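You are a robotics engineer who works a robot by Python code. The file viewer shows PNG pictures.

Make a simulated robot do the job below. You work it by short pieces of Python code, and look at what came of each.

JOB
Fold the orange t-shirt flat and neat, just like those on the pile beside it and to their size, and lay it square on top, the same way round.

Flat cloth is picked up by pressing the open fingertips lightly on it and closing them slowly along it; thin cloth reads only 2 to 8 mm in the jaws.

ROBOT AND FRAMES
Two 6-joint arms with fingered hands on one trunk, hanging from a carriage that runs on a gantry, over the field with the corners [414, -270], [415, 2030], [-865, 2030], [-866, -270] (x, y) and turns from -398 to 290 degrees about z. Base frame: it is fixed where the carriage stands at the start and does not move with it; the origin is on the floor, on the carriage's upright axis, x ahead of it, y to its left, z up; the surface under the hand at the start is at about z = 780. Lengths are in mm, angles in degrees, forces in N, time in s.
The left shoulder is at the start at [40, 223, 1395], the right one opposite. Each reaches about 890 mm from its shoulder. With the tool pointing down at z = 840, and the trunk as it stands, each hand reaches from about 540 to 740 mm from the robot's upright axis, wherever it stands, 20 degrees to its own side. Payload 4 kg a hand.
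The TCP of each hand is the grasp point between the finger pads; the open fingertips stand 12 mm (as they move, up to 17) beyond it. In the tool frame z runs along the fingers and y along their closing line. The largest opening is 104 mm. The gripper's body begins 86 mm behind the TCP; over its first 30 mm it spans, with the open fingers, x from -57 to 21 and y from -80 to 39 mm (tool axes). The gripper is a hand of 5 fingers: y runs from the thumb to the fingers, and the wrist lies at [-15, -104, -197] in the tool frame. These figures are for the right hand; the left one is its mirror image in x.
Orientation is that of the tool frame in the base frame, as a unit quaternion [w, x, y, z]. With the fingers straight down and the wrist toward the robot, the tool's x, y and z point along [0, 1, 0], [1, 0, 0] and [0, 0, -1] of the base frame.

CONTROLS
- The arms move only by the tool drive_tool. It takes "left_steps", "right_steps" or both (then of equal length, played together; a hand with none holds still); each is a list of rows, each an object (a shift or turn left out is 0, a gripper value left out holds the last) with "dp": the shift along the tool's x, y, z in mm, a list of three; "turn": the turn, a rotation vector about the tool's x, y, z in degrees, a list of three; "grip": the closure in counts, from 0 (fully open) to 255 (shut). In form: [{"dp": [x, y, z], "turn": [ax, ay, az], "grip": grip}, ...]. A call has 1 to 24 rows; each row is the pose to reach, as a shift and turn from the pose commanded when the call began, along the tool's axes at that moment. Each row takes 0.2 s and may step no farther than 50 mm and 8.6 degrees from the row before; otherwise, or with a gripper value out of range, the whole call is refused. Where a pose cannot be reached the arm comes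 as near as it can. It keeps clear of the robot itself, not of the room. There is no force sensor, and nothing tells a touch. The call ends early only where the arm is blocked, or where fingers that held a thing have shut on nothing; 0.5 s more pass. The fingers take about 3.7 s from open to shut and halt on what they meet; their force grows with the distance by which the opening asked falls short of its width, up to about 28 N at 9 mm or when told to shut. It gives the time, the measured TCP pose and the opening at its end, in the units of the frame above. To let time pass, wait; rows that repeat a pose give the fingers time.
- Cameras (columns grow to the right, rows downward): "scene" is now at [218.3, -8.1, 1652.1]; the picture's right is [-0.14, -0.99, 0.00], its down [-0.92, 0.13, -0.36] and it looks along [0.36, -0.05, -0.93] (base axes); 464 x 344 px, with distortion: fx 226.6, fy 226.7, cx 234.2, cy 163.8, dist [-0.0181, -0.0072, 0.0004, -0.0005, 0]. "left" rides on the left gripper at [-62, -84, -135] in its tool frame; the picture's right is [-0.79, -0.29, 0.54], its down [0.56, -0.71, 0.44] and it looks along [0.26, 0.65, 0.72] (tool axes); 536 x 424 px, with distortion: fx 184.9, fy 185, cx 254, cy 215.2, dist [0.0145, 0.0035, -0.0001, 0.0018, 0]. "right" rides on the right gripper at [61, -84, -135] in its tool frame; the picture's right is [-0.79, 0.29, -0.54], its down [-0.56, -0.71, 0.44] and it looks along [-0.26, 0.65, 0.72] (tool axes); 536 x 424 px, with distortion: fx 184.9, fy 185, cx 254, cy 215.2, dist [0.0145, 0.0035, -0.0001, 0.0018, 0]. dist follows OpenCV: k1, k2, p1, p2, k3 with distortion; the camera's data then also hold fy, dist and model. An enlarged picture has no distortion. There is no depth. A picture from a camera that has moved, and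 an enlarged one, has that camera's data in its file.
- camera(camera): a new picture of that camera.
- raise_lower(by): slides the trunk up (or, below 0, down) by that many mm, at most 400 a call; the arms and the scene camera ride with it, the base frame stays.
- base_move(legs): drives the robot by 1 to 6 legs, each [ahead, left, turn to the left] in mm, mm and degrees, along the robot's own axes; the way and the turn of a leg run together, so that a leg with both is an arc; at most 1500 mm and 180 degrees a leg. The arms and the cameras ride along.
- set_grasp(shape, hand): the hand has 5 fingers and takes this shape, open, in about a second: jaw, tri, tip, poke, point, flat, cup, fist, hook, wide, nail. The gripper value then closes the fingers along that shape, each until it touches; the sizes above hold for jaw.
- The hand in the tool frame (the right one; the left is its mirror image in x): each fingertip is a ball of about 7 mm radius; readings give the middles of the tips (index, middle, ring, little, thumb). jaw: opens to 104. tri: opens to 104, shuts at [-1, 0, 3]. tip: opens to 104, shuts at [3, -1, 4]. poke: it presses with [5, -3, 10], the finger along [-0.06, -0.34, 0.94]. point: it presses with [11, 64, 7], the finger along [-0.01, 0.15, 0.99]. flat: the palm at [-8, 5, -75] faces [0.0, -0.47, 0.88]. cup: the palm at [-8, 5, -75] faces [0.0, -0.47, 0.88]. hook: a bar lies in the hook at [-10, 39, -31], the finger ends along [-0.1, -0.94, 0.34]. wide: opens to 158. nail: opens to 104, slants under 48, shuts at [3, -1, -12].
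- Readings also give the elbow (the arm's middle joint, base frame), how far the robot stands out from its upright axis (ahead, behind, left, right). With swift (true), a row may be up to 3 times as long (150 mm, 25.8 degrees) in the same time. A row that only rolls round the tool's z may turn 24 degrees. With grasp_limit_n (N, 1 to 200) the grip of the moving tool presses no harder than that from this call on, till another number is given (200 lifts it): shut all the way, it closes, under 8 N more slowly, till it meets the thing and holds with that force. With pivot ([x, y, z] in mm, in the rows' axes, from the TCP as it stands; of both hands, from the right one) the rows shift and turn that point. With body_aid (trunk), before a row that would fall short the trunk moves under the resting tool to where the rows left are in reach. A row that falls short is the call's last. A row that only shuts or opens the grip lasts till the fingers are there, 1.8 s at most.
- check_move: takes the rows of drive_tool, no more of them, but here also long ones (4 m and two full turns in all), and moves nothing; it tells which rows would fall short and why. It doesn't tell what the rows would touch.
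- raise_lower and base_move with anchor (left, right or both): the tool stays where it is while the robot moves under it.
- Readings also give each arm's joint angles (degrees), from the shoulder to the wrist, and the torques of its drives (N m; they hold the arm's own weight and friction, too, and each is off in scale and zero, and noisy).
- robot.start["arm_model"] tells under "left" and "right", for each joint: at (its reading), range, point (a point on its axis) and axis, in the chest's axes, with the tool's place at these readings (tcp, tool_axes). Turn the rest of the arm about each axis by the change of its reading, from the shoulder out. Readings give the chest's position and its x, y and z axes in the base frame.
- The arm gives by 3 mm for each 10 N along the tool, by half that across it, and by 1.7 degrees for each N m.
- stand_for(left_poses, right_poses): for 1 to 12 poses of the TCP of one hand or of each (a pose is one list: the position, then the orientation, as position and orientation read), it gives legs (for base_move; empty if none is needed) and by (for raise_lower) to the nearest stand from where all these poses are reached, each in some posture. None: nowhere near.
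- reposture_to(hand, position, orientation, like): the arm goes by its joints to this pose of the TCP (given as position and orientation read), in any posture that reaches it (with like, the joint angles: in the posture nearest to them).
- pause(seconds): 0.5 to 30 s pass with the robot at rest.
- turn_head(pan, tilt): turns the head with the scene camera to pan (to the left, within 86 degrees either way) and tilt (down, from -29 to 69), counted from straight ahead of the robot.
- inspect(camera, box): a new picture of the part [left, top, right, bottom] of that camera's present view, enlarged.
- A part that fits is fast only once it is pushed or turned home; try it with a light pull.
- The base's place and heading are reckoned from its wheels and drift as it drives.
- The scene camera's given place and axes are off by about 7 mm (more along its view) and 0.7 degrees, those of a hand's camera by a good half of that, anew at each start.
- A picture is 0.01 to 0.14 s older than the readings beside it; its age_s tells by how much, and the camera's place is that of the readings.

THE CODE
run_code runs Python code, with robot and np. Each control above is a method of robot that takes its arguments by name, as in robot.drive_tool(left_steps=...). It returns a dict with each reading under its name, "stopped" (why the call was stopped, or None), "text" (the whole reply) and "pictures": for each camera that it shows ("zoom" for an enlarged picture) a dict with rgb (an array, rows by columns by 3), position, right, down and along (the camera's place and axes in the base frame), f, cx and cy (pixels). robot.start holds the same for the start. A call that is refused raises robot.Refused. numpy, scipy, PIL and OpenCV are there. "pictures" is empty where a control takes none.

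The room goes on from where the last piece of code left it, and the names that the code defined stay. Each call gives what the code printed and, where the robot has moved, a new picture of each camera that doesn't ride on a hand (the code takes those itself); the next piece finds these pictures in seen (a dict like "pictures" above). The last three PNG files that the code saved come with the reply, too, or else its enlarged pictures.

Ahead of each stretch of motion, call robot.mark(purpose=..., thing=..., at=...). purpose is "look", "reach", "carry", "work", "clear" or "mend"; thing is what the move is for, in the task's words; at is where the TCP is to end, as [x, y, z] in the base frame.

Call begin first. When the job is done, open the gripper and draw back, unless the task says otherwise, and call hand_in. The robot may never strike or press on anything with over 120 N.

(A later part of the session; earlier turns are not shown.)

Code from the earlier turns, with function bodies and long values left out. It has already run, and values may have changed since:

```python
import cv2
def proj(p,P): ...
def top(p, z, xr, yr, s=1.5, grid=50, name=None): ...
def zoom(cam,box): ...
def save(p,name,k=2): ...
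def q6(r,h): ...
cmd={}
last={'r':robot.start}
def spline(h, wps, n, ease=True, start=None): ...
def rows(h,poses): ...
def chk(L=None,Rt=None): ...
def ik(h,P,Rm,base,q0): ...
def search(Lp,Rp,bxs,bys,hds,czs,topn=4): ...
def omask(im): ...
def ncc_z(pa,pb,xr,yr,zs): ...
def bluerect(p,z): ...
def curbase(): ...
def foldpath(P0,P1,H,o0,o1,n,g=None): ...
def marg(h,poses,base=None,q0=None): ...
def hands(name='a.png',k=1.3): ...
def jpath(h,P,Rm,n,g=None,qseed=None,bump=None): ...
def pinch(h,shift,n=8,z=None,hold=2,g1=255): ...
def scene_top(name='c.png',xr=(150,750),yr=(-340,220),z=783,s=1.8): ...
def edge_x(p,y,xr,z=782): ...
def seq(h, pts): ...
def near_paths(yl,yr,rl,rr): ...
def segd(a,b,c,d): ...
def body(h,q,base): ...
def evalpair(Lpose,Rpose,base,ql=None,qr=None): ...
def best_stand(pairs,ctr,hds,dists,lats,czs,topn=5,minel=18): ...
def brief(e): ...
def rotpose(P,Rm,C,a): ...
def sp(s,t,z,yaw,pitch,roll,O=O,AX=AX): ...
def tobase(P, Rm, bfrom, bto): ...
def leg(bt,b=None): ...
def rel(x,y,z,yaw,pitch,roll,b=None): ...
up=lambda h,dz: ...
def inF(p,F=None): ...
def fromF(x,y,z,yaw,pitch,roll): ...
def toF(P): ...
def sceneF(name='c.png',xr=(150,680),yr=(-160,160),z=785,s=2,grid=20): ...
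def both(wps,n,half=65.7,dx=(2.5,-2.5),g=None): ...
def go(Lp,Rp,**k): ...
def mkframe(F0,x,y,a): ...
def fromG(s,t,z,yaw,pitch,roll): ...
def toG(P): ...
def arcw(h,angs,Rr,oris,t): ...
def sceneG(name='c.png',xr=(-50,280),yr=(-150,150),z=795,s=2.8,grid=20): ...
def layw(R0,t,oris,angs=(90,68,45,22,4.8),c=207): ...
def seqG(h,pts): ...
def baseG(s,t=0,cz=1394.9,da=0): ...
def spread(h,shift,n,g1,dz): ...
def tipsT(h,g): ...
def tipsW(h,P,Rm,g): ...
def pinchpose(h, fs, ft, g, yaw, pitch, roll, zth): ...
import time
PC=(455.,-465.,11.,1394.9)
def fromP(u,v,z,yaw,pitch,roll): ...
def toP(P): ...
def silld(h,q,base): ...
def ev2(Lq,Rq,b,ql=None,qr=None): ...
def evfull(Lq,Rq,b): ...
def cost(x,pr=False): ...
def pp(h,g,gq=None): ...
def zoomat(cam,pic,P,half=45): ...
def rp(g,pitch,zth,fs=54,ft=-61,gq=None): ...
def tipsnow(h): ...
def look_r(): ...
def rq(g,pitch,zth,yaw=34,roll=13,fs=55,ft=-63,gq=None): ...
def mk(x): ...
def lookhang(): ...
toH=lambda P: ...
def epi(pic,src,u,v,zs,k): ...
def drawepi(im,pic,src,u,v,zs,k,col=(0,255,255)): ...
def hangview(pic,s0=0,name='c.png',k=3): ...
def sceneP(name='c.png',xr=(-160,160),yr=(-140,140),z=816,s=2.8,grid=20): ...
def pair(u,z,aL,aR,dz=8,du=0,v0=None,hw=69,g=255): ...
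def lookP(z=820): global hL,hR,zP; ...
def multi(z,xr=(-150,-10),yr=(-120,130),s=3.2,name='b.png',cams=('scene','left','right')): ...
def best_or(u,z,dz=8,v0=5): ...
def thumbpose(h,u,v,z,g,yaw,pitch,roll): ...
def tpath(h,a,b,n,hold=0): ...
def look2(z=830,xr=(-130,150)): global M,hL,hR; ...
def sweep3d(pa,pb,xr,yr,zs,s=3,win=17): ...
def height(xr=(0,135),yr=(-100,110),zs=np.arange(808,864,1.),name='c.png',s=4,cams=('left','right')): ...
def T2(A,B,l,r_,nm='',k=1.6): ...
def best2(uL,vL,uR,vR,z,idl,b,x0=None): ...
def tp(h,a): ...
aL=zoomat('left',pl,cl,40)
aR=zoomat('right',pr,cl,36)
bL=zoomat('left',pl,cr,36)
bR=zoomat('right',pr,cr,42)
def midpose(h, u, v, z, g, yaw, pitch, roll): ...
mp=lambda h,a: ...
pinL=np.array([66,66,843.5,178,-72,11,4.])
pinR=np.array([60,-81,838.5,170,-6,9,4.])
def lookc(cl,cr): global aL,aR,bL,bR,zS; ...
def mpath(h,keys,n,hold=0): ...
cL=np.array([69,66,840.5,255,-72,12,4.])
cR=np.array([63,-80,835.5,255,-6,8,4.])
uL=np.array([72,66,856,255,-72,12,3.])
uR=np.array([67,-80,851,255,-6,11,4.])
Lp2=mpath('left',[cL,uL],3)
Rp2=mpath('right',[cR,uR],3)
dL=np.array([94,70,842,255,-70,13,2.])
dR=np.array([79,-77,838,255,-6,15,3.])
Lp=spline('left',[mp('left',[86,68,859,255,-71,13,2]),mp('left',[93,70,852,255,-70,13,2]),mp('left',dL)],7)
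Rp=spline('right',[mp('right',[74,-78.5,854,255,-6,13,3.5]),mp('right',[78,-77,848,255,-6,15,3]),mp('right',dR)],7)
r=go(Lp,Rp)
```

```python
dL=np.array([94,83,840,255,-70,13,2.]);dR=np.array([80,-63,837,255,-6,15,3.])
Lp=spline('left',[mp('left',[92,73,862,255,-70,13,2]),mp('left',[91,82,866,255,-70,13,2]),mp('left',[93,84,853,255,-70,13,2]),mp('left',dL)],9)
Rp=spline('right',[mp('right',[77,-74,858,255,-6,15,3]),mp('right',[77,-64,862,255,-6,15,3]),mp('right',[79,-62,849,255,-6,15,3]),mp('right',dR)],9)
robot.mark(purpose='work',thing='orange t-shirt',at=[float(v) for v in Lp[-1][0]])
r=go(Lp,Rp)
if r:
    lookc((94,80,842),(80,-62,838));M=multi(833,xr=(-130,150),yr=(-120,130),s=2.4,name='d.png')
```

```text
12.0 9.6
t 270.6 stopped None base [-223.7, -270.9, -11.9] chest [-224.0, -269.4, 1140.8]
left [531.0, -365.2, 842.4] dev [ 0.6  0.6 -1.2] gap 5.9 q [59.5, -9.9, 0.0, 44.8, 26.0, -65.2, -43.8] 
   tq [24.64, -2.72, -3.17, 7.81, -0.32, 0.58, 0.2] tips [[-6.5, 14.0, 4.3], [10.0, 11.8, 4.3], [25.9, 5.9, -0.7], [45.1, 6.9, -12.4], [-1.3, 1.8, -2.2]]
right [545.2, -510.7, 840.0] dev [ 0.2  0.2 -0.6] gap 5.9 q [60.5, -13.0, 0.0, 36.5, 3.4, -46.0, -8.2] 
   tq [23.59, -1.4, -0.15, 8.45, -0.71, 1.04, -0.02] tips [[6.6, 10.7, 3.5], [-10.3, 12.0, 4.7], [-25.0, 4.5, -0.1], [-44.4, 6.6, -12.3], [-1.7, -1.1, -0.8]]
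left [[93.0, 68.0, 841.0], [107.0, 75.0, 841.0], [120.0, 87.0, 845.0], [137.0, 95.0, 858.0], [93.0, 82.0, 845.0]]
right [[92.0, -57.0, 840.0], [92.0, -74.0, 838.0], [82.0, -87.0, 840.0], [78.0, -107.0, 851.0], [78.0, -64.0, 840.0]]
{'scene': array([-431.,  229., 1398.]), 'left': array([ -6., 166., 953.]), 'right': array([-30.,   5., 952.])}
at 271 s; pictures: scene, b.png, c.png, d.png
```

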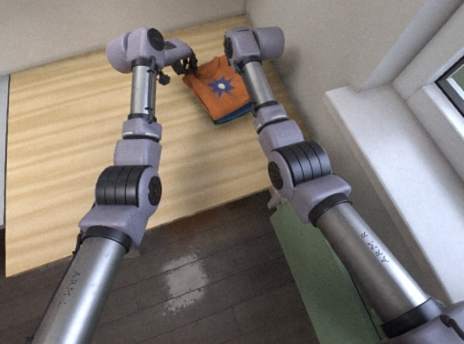

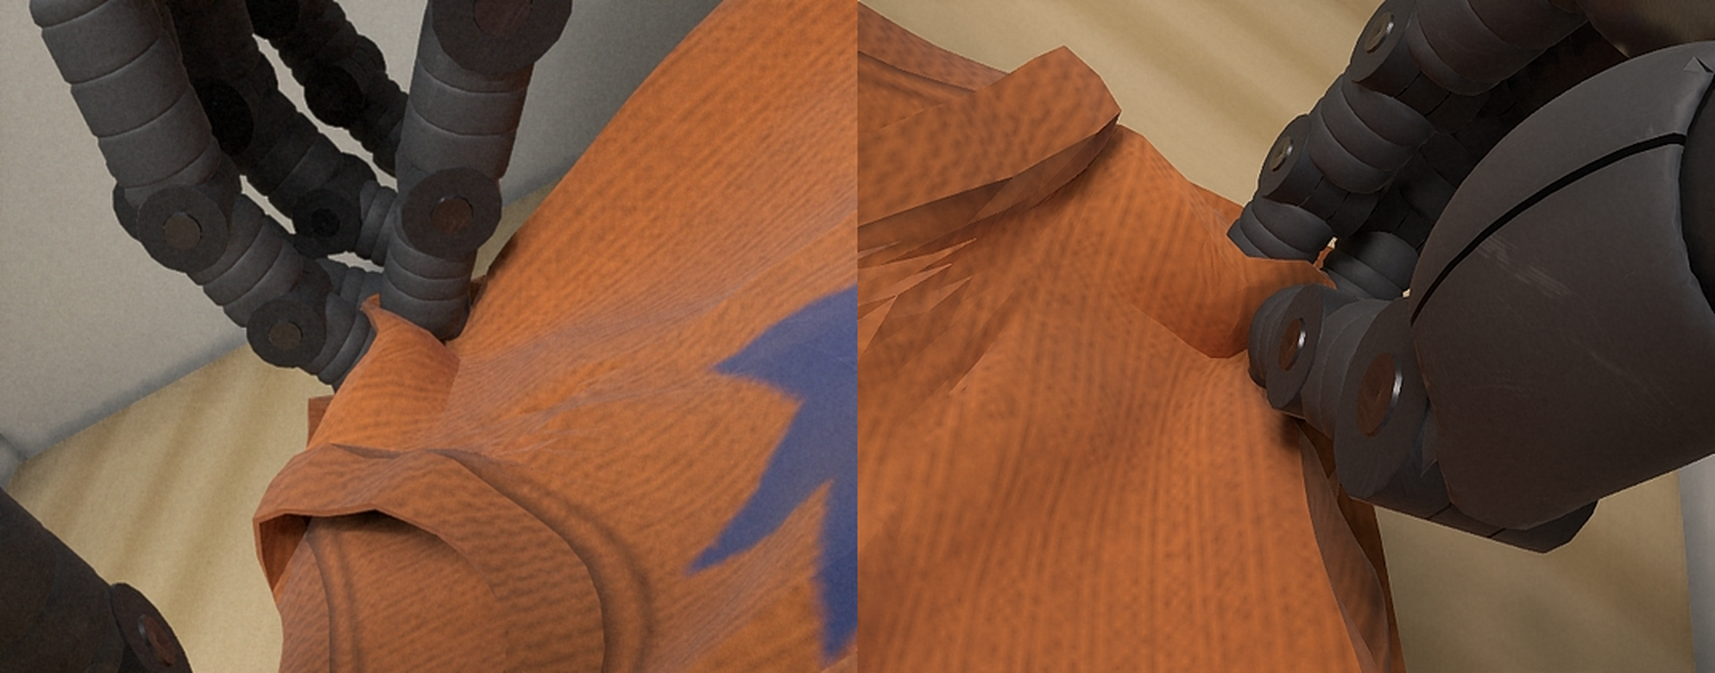

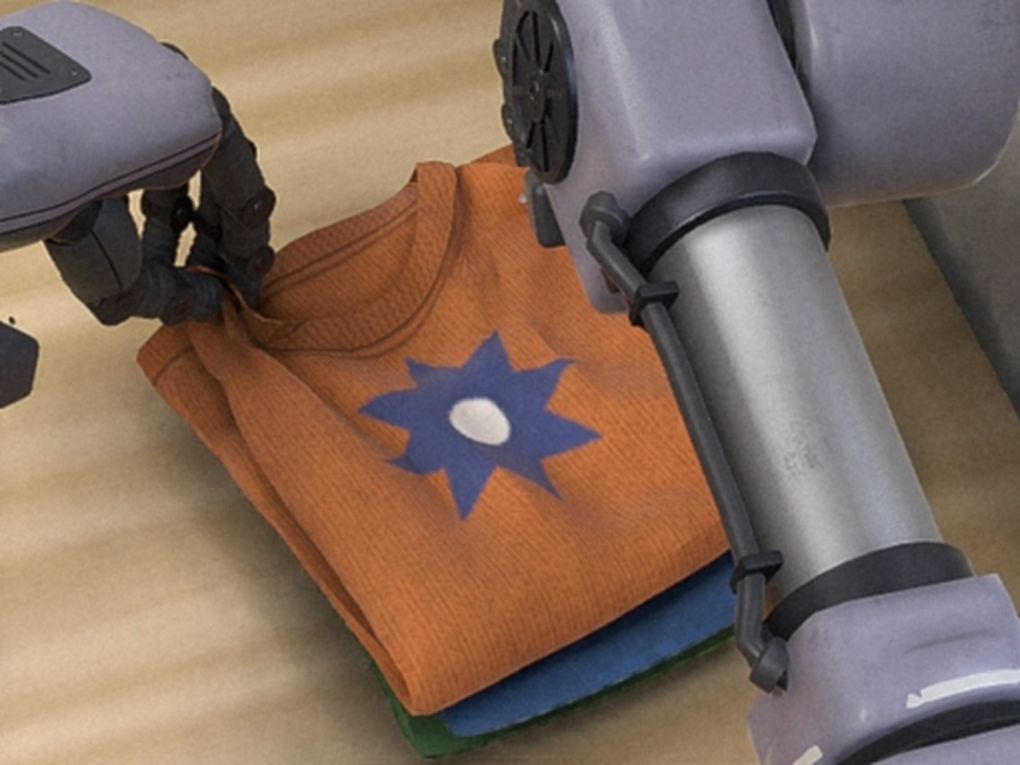

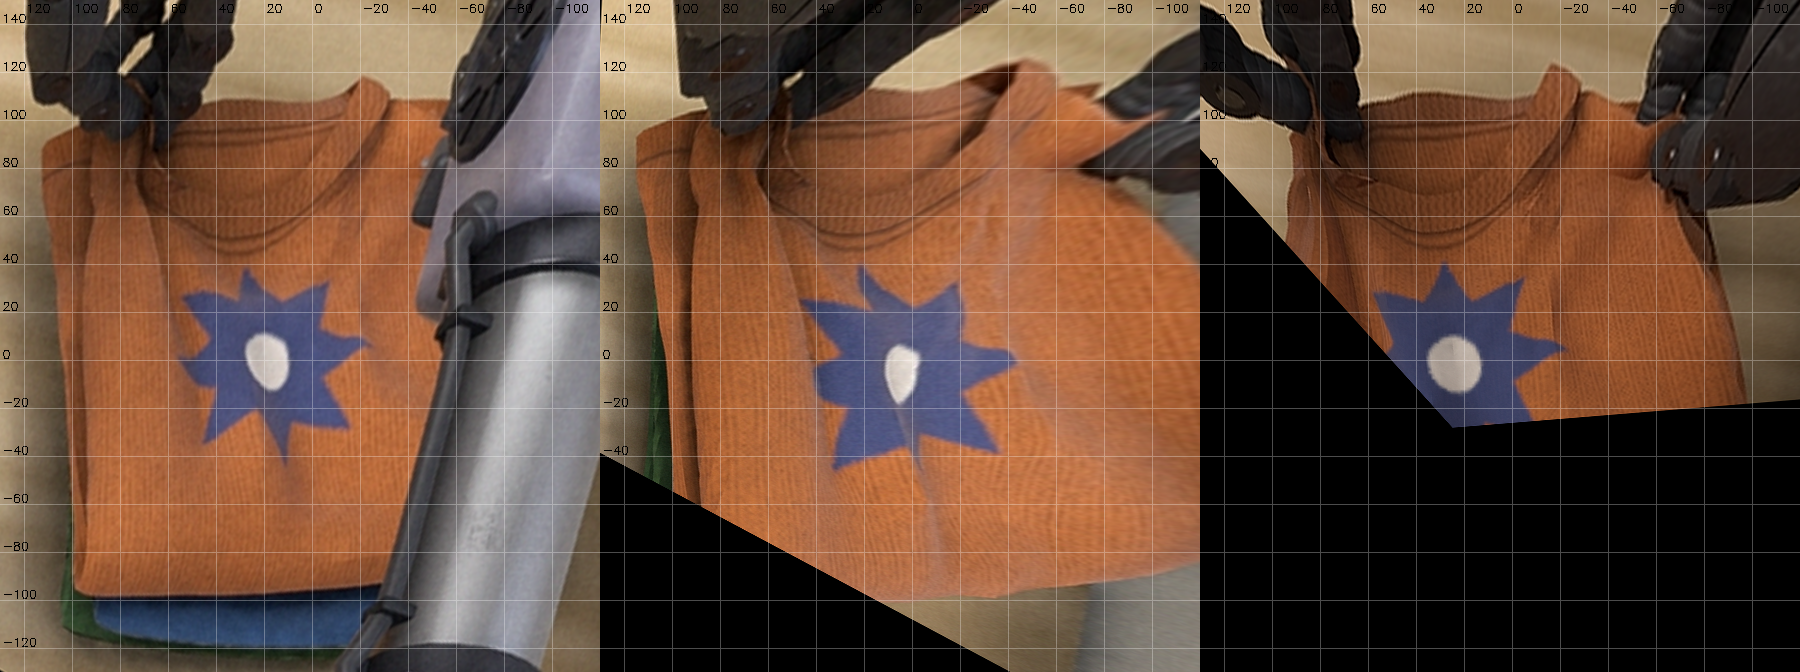

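```python
sL=np.r_[toP(tipsW('left',*cmd['left'],240)[4]),240,-70,13,2];sR=np.r_[toP(tipsW('right',*cmd['right'],240)[4]),240,-6,15,3];print(sL,sR)
def tkeys(h,keys,ns,hold=0):
    out=[]
    for a,b_,n in zip(keys[:-1],keys[1:],ns): out+=tpath(h,a,b_,n)
    return out+[out[-1]]*hold
eL=np.array([84,107,835,180,-72,16,2.]);eR=np.array([101,-74,833,170,-5,33,1.])
Lp=tkeys('left',[sL,[88,93,837,200,-71,15,2],eL],[5,5]);Rp=tkeys('right',[sR,[78,-65,837,180,-6,24,2],eR],[5,5])
for h,p in(('left',Lp),('right',Rp)): print([toP(w_).round(0).tolist() for w_ in tipsW(h,*p[-1])])
print(brief(ev2(Lp[-1][:2],Rp[-1][:2],curbase(),q6(last['r'],'left'),q6(last['r'],'right'))))
robot.mark(purpose='work',thing='orange t-shirt',at=[float(v) for v in Lp[-1][0]])
r=go(Lp,Rp)
if r:
    st={'left':eL,'right':eR};lookc((92,85,838),(95,-62,835));M=multi(833,xr=(-130,150),yr=(-120,130),s=2.4,name='d.png')
```

```text
[ 89.6  92.5 838.1 240.  -70.   13.    2. ] [ 69.8 -60.9 834.8 240.   -6.   15.    3. ]
[[90.0, 62.0, 846.0], [107.0, 68.0, 847.0], [123.0, 74.0, 852.0], [141.0, 83.0, 865.0], [84.0, 107.0, 835.0]]
[[144.0, -70.0, 859.0], [142.0, -88.0, 859.0], [139.0, -105.0, 862.0], [131.0, -126.0, 873.0], [101.0, -74.0, 833.0]]
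{'ml': 14.2, 'mr': 11.1, 'ql': array([ 57.,  -9.,  49.,  30., -66., -47.]), 'qr': array([ 62., -12.,  28.,  14., -22., -20.]), 'gap': 95, 'wall': 56, 'shelf': 231, 'sill': 54}
13.1 9.9
t 273.8 stopped None base [-223.7, -270.9, -11.9] chest [-223.9, -269.5, 1140.8]
left [527.4, -362.1, 842.9] dev [ 0.4  0.9 -1.6] gap 30.4 q [56.8, -8.7, 0.0, 49.4, 30.4, -66.3, -46.5] 
   tq [24.92, -2.98, -3.08, 7.43, -0.08, 0.59, 0.23] tips [[-7.7, 22.5, 3.8], [10.5, 21.7, 3.9], [27.9, 22.7, -0.2], [48.0, 23.1, -12.7], [-0.4, -22.4, 3.2]]
right [588.0, -516.7, 848.7] dev [ 0.3 -0.3 -0.8] gap 34.3 q [61.8, -11.9, 0.0, 27.7, 14.5, -21.4, -20.2] 
   tq [23.42, -1.46, -0.2, 8.92, -0.83, 1.01, 0.06] tips [[7.7, 24.0, 5.1], [-10.3, 25.4, 3.9], [-28.1, 25.0, 0.7], [-48.7, 24.9, -12.3], [0.1, -27.2, 3.4]]
Traceback (most recent call last):
  File "code152", line 14, in <module>
    st={'left':eL,'right':eR};lookc((92,85,838),(95,-62,835));M=multi(833,xr=(-130,150),yr=(-120,130),s=2.4,name='d.png')
                              ~~~~~^^^^^^^^^^^^^^^^^^^^^^^^^^
  File "code147", line 10, in lookc
    aL=zoomat('left',pl,cl,55);aR=zoomat('right',pr,cl,45);bL=zoomat('left',pl,cr,45);bR=zoomat('right',pr,cr,55)
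                                  ~~~~~~^^^^^^^^^^^^^^^^^^
  File "code106", line 4, in zoomat
    uv,_=proj(pic,[P]);u,v=uv[0];return zoom(cam,[int(u-half),int(v-half),int(u+half),int(v+half)])
                                        ~~~~^^^^^^^^^^^^^^^^^^^^^^^^^^^^^^^^^^^^^^^^^^^^^^^^^^^^^^^
  File "code5", line 1, in zoom
    def zoom(cam,box): return robot.inspect(camera=cam,box=box)['pictures']['zoom']
                              ~~~~~~~~~~~~~^^^^^^^^^^^^^^^^^^^^
Refused: -72 is not a number from 0 to 536
at 274 s; pictures: scene, 660_zoom.png
```

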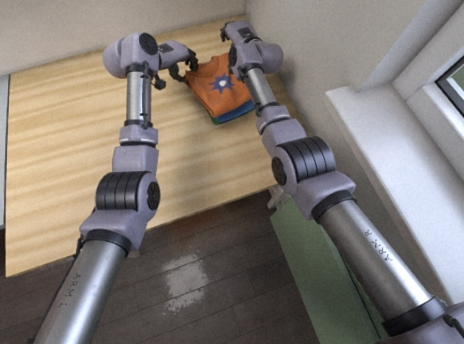

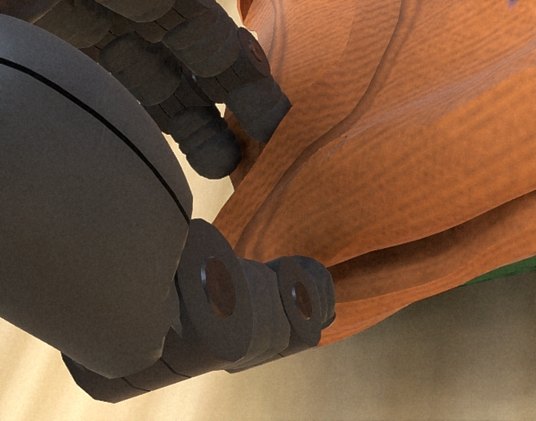

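```python
def zoomat(cam,pic,P,half=45):
    uv,_=proj(pic,[P]);W,Hh=pic['rgb'].shape[1],pic['rgb'].shape[0]
    u=float(np.clip(uv[0][0],half,W-half));v=float(np.clip(uv[0][1],half,Hh-half));return zoom(cam,[int(u-half),int(v-half),int(u+half),int(v+half)])
lookc((92,85,838),(95,-62,835));M=multi(833,xr=(-130,150),yr=(-120,130),s=2.4,name='d.png')
save(np.hstack([aL['rgb'],aR['rgb'],bL['rgb'],bR['rgb']]),'b.png',0.9)
```

```text
left [[90.0, 63.0, 845.0], [107.0, 70.0, 845.0], [124.0, 75.0, 850.0], [142.0, 84.0, 863.0], [84.0, 107.0, 834.0]]
right [[144.0, -71.0, 858.0], [143.0, -89.0, 859.0], [139.0, -106.0, 861.0], [130.0, -126.0, 872.0], [100.0, -74.0, 831.0]]
{'scene': array([-431.,  229., 1398.]), 'left': array([ -8., 179., 947.]), 'right': array([-17.,  -3., 918.])}
at 274 s; pictures: c.png, d.png, b.png
```

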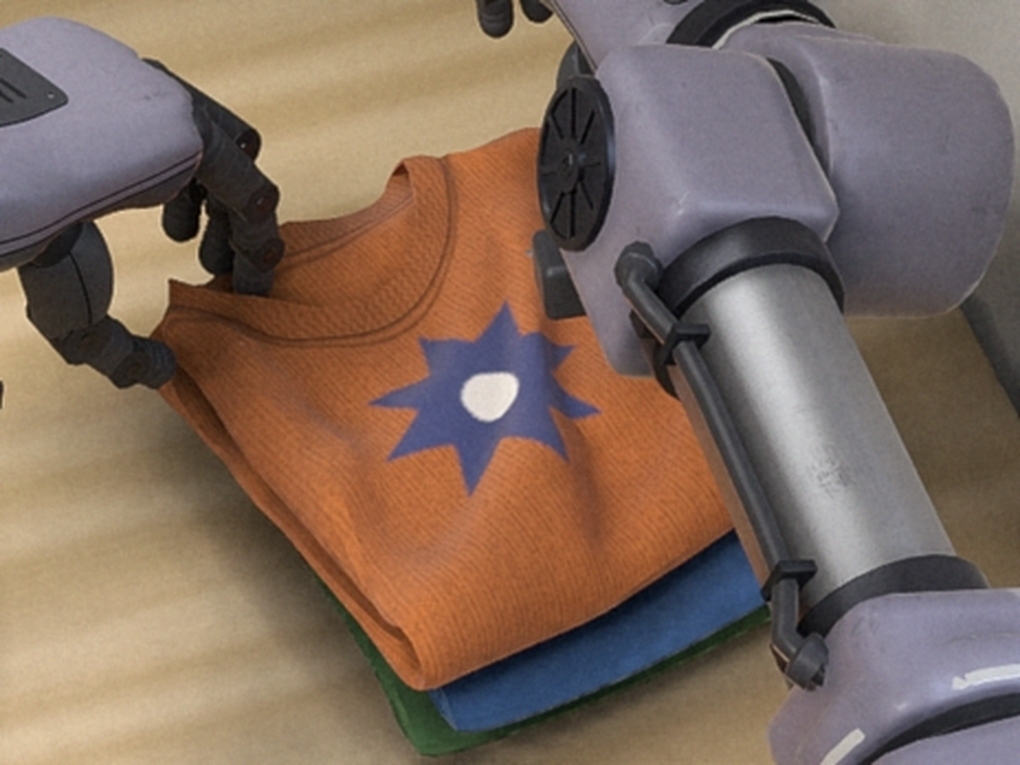

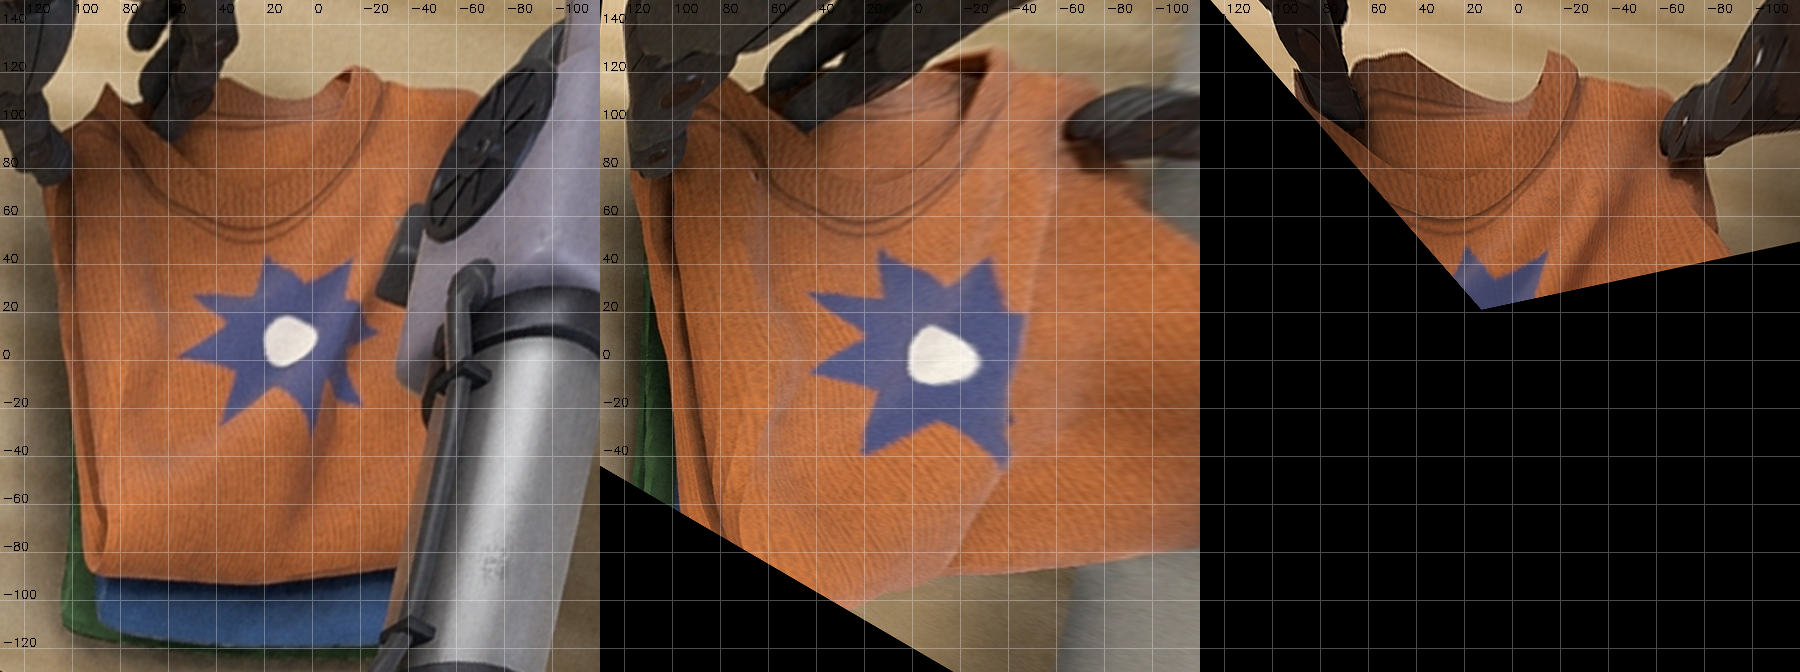

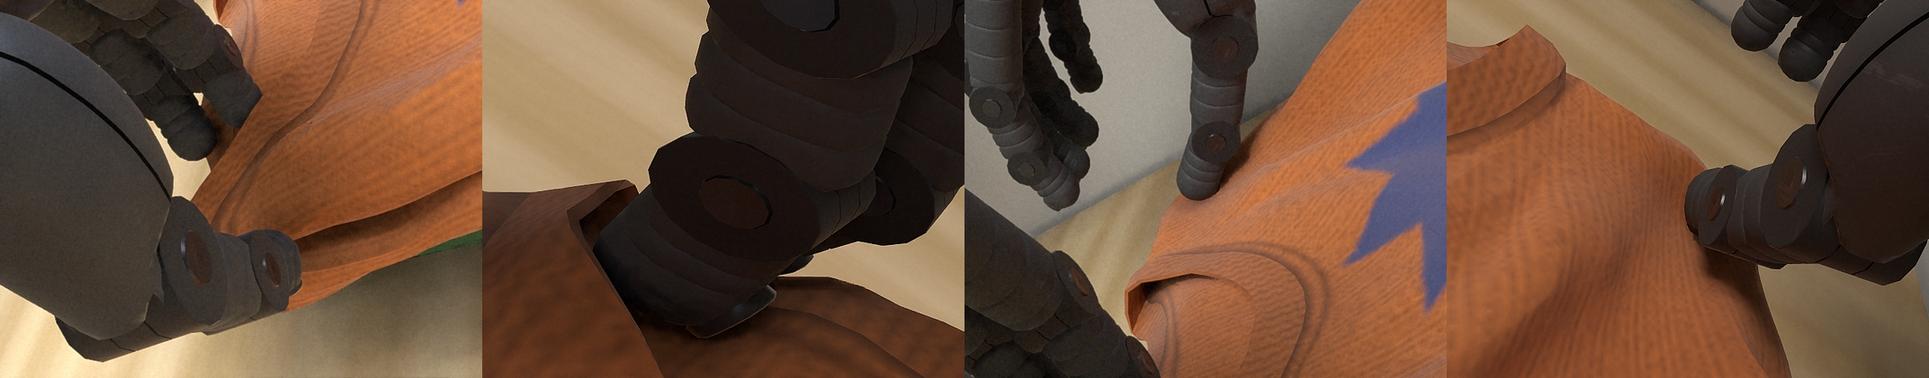

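```python
Lp=spline('left',[mp('left',[93,85,850,150,-72,15,2]),mp('left',[88,90,885,130,-66,12,-2]),fromP(5,115,965,-42,-2,-20)+(110,)],13)
Rp=spline('right',[tp('right',[100,-74,846,165,-5,32,1]),tp('right',[80,-70,880,150,-3,24,1]),fromP(5,-64,965,4,0,0)+(110,)],13)
print([ev2(a[:2],b_[:2],curbase(),q6(last['r'],'left'),q6(last['r'],'right'))['wall'] for a,b_ in zip(Lp,Rp)])
robot.mark(purpose='clear',thing='orange t-shirt',at=[float(v) for v in Lp[-1][0]])
r=go(Lp,Rp)
if r:
    M=multi(835,xr=(-130,150),yr=(-120,130),s=2.4,name='d.png')
    hL=zoom('left',[170,150,450,420]);hR=zoom('right',[60,150,340,420]);save(np.hstack([hL['rgb'],hR['rgb']]),'a.png',1.6)
    ps_=robot.camera(camera='scene')['pictures']['scene'];zS=zoomat('scene',ps_,fromP(10,0,830,0,0,0)[0],44);save(zS,'c.png',2.2)
```

```text
[56, 56, 55, 54, 53, 51, 50, 48, 47, 45, 44, 42, 42]
8.4 10.5
t 277.2 stopped None base [-223.7, -270.9, -11.9] chest [-223.9, -269.5, 1140.8]
left [438.2, -350.4, 963.8] dev [ 0.2  0.8 -1.2] gap 58.3 q [55.7, -14.6, 0.0, 77.0, 13.7, -99.8, 3.1] 
   tq [23.13, -3.46, -3.15, 6.1, -0.16, 0.5, 0.15] tips [[-9.1, 35.7, 4.1], [9.8, 36.6, 4.5], [29.5, 37.6, -0.2], [51.5, 37.3, -11.0], [-1.0, -37.3, 2.8]]
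right [472.4, -527.5, 964.5] dev [ 0.3 -0.6 -0.5] gap 57.6 q [65.7, -12.1, 0.0, 56.7, 5.5, -87.1, -15.8] 
   tq [23.03, -0.94, -0.33, 7.32, -0.54, 0.69, 0.05] tips [[9.4, 36.1, 3.3], [-9.6, 35.7, 4.2], [-29.5, 36.4, 0.1], [-51.0, 36.9, -12.3], [0.2, -37.3, 3.3]]
{'scene': array([-431.,  229., 1399.]), 'left': array([ -60.,  160., 1114.]), 'right': array([ -83.,   -9., 1100.])}
at 277 s; pictures: scene, d.png, a.png, c.png
```

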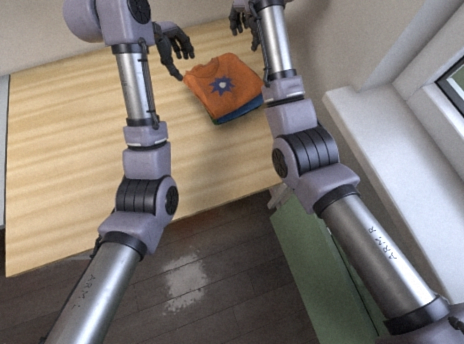

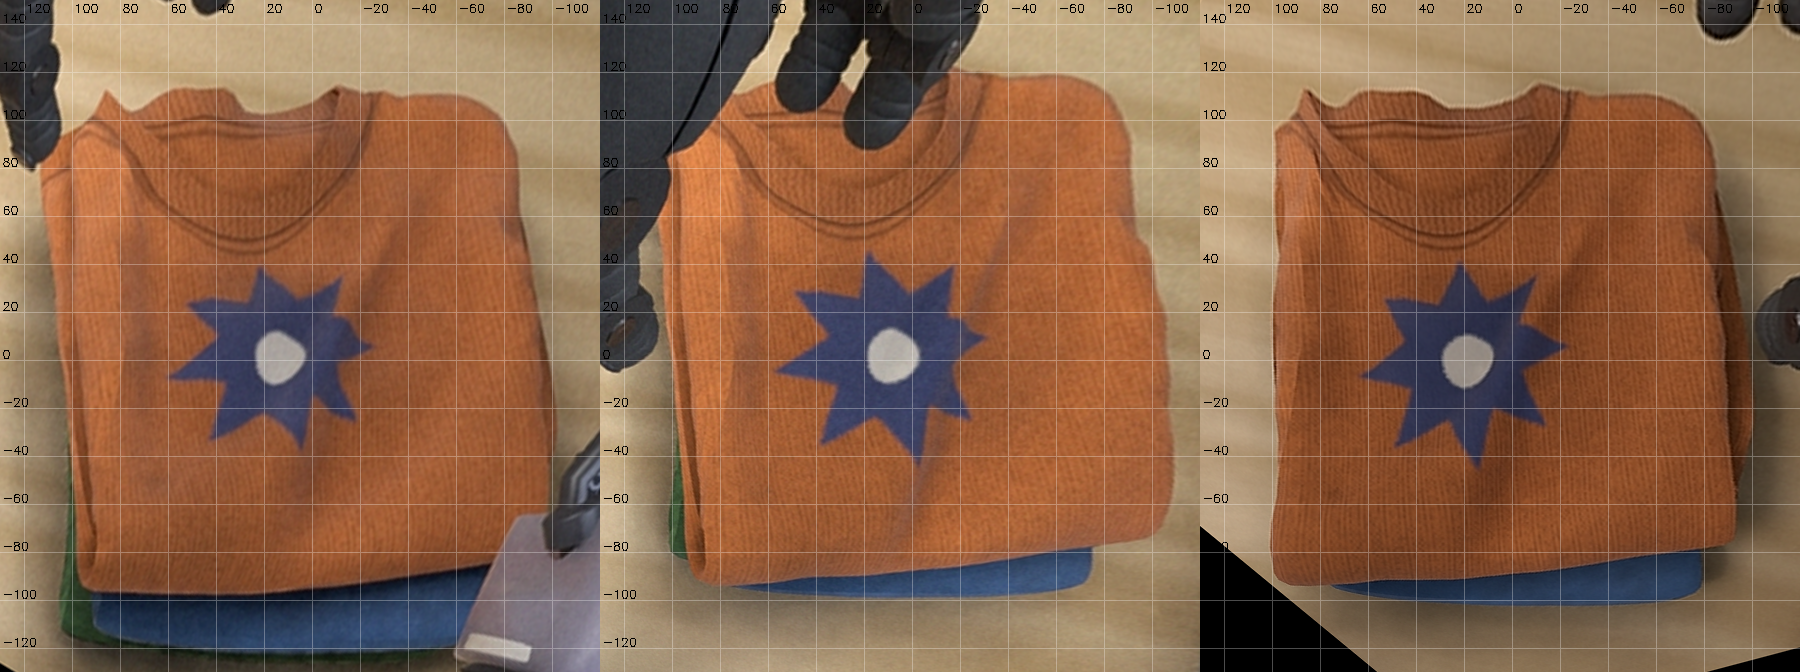

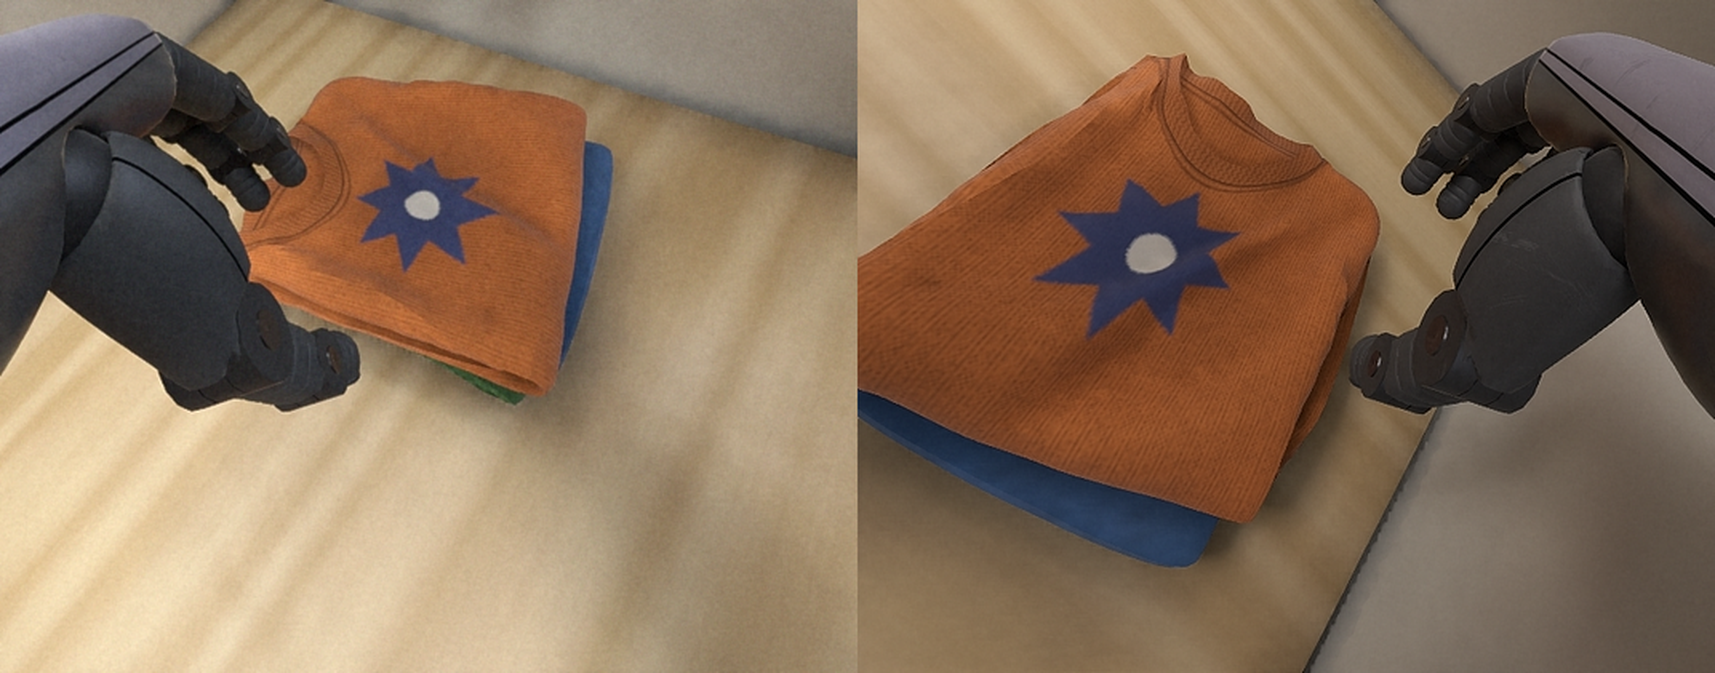

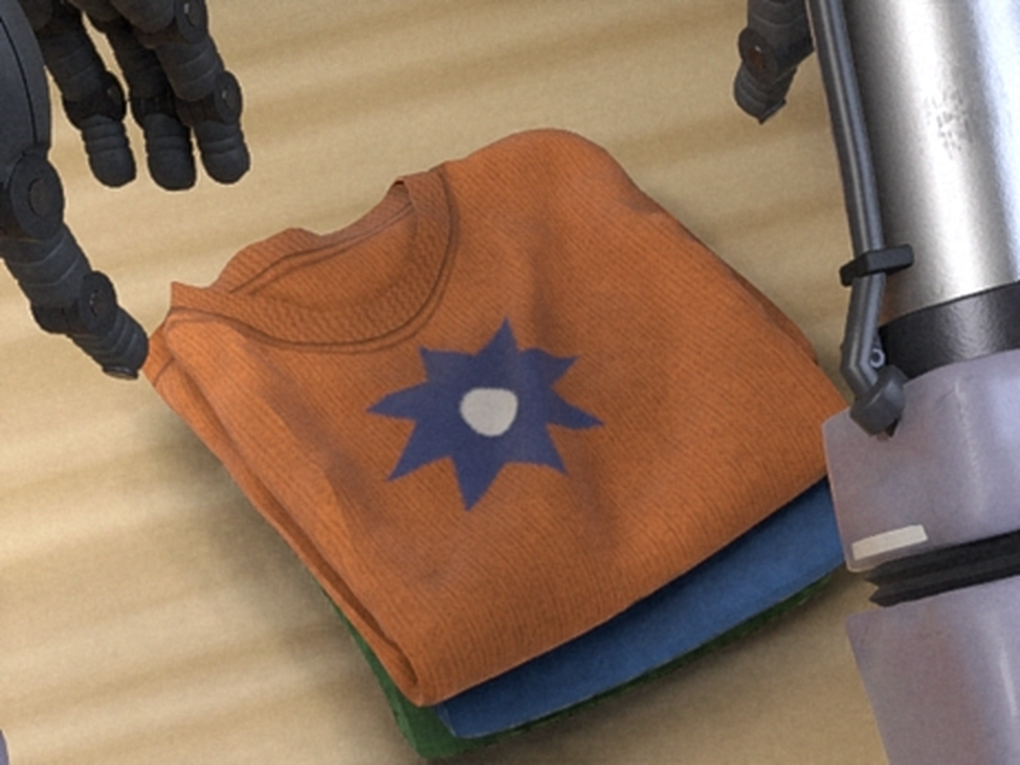

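```python
def tiles(cam,xr,yr,z=835,n=(2,2)):
    p=inF(robot.camera(camera=cam)['pictures'][cam],PC);out=[];W,Hh=p['rgb'].shape[1],p['rgb'].shape[0]
    xs=np.linspace(*xr,n[0]+1);ys=np.linspace(*yr,n[1]+1)
    for i in range(n[0]):
        for j in range(n[1]):
            uv,_=proj(p,[[x,y,zz_] for x in(xs[i]-8,xs[i+1]+8) for y in(ys[j]-8,ys[j+1]+8) for zz_ in(z-20,z+25)])
            lo=np.clip(uv.min(0),0,[W-20,Hh-20]);hi=np.clip(uv.max(0),20,[W,Hh])
            out.append(((xs[i],xs[i+1]),(ys[j],ys[j+1]),inF(zoom(cam,[int(lo[0]),int(lo[1]),int(hi[0]),int(hi[1])]),PC)))
    return out
XR=(-110,130);YR=(-120,120)
TL=tiles('left',XR,YR,n=(3,3));TR=tiles('right',XR,YR,n=(3,3))
def mosaic(T,z,s=4):
    rows_=[]
    for i in(2,1,0): rows_.append(np.hstack([top(T[i*3+j][2],z,T[i*3+j][0],T[i*3+j][1],s,grid=0) for j in(2,1,0)]))
    return np.vstack(rows_)
mL=mosaic(TL,840);mR=mosaic(TR,840)
def hp(im):
    g=np.log(cv2.cvtColor(im,cv2.COLOR_RGB2GRAY).astype('f4')+8);g=cv2.GaussianBlur(g,(0,0),1.2)-cv2.GaussianBlur(g,(0,0),7);return g
v=lambda g:np.clip(128+g*2500,0,255).astype('u1')
save(np.hstack([v(hp(mL)),v(hp(mR))]),'b.png',1);save(np.hstack([mL,mR]),'a.png',1)
```

```text
at 277 s; pictures: b.png, a.png
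```

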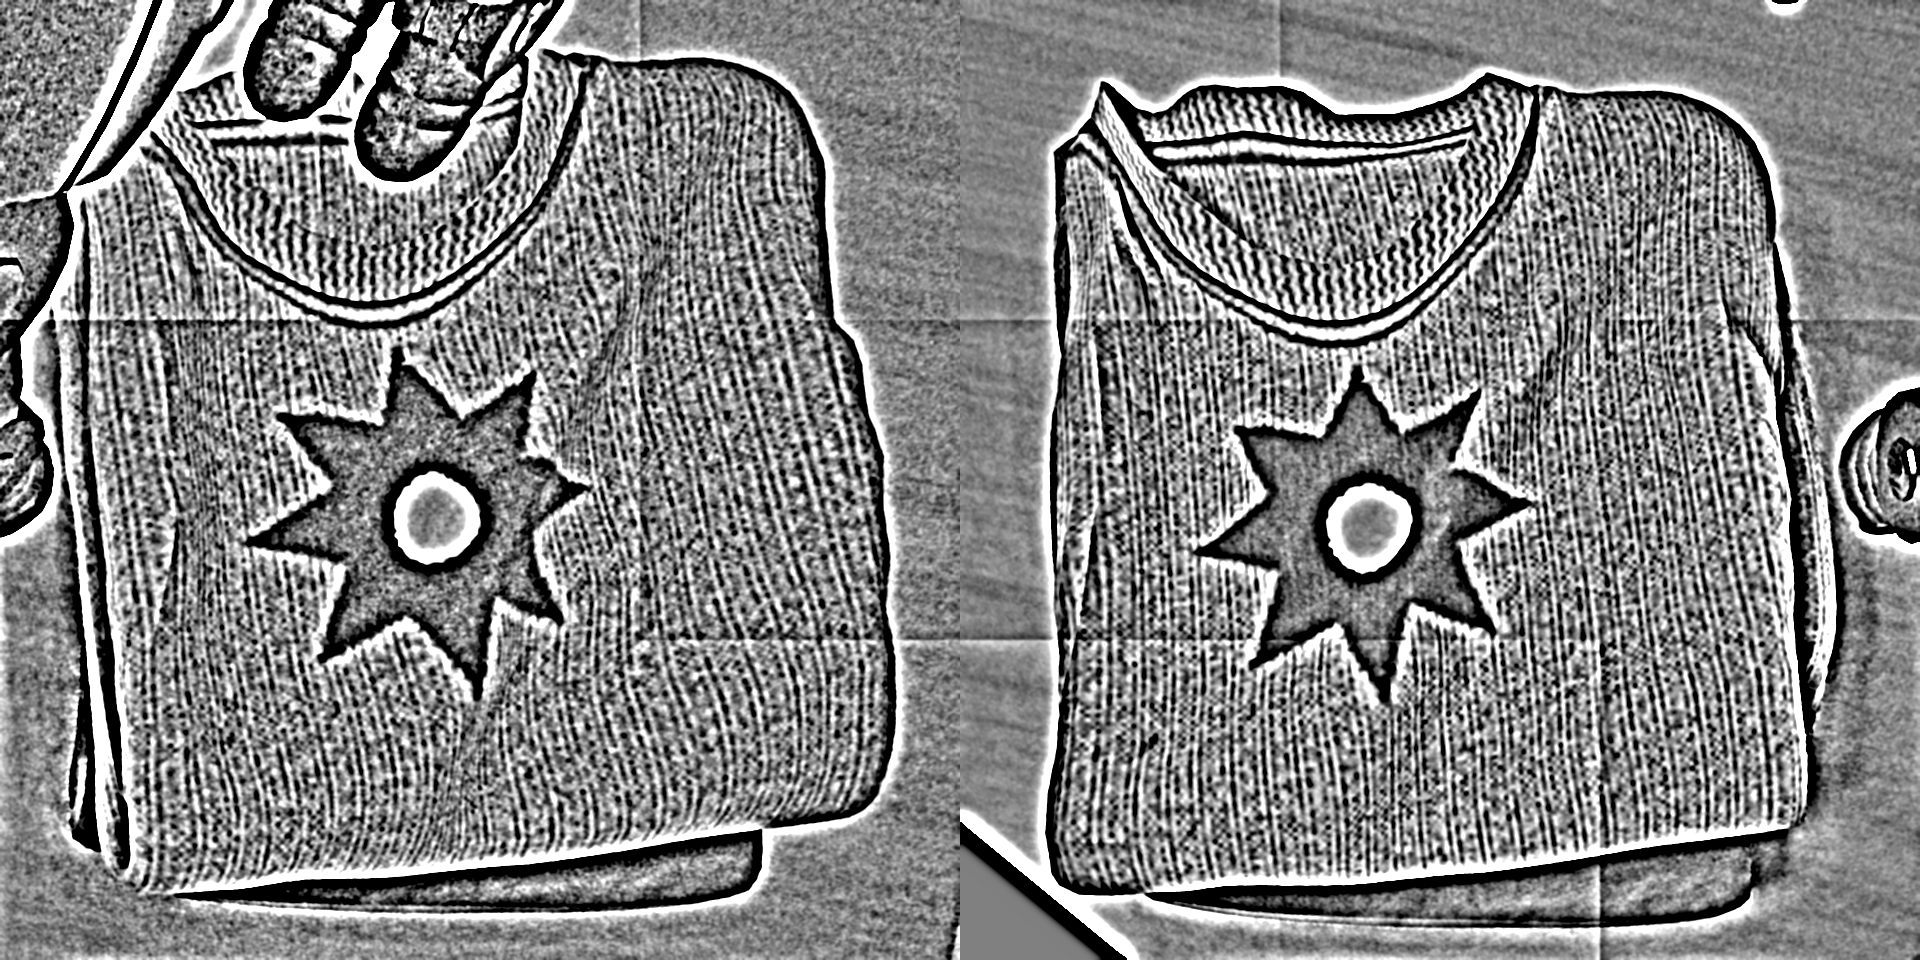

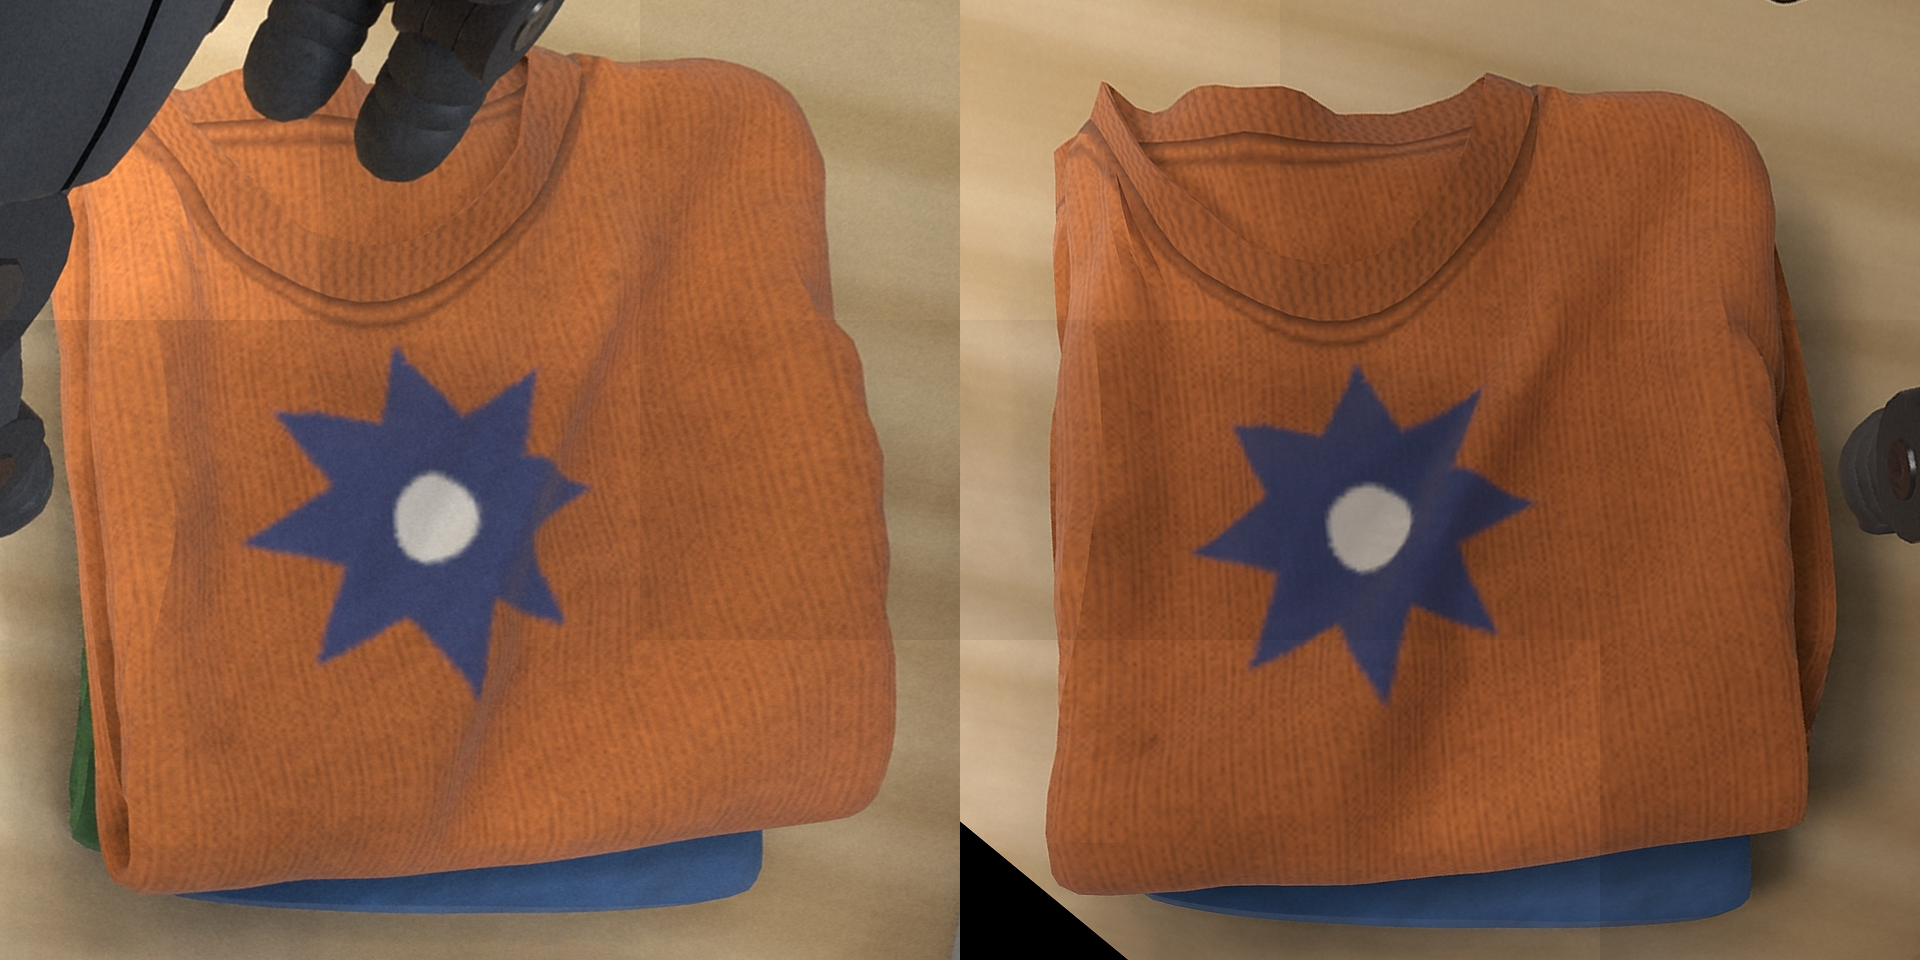

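```python
def hp2(im):
    g=np.log(cv2.cvtColor(im,cv2.COLOR_RGB2GRAY).astype('f4')+8);g=cv2.GaussianBlur(g,(0,0),1.3)-cv2.GaussianBlur(g,(0,0),6);return np.clip(g,-.03,.03)
def hmap(TL,TR,zs,dus=(-1,0,1,2,3,4,5,6,7,8),sig=14):
    best=None
    f=lambda X:cv2.GaussianBlur(X,(0,0),sig)[::8,::8]
    C=[]
    for z_ in zs:
        A=hp2(mosaic(TL,z_));B=hp2(mosaic(TR,z_));aa=f(A*A);cs=[]
        for du in dus:
            Bs=np.roll(B,-int(du*4),0);cs.append(f(A*Bs)/np.sqrt(aa*f(Bs*Bs)+1e-12))
        C.append(cs)
    return np.array(C)
t0=time.time();zs=np.arange(818,872,0.75);dus=np.arange(0,8.1,0.5)
C=hmap(TL,TR,zs,dus);print(time.time()-t0)
Cm=C.max(1);Z=zs[Cm.argmax(0)];Q=Cm.max(0);DU=dus[C.max(0).argmax(0)]
def showZ(Z,Q,name='b.png',th=0.35):
    col=cv2.applyColorMap(((Z-zs[0])/(zs[-1]-zs[0])*255).astype('u1'),cv2.COLORMAP_TURBO)[...,::-1].copy();col[Q<th]=40
    col=cv2.resize(col,None,fx=8,fy=8,interpolation=cv2.INTER_NEAREST)
    for i in range(2,120,6):
        for j in range(2,120,6):
            if Q[i,j]>th: cv2.putText(col,str(int(Z[i,j]-800)),(j*8-8,i*8+8),0,0.45,(0,0,0),1)
    save(np.hstack([col,mosaic(TR,840)]),name,0.95)
showZ(Z,Q);print(np.median(DU[Q>.45]))
```

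```text
46.50577092170715
4.0
at 277 s; pictures: b.png
```

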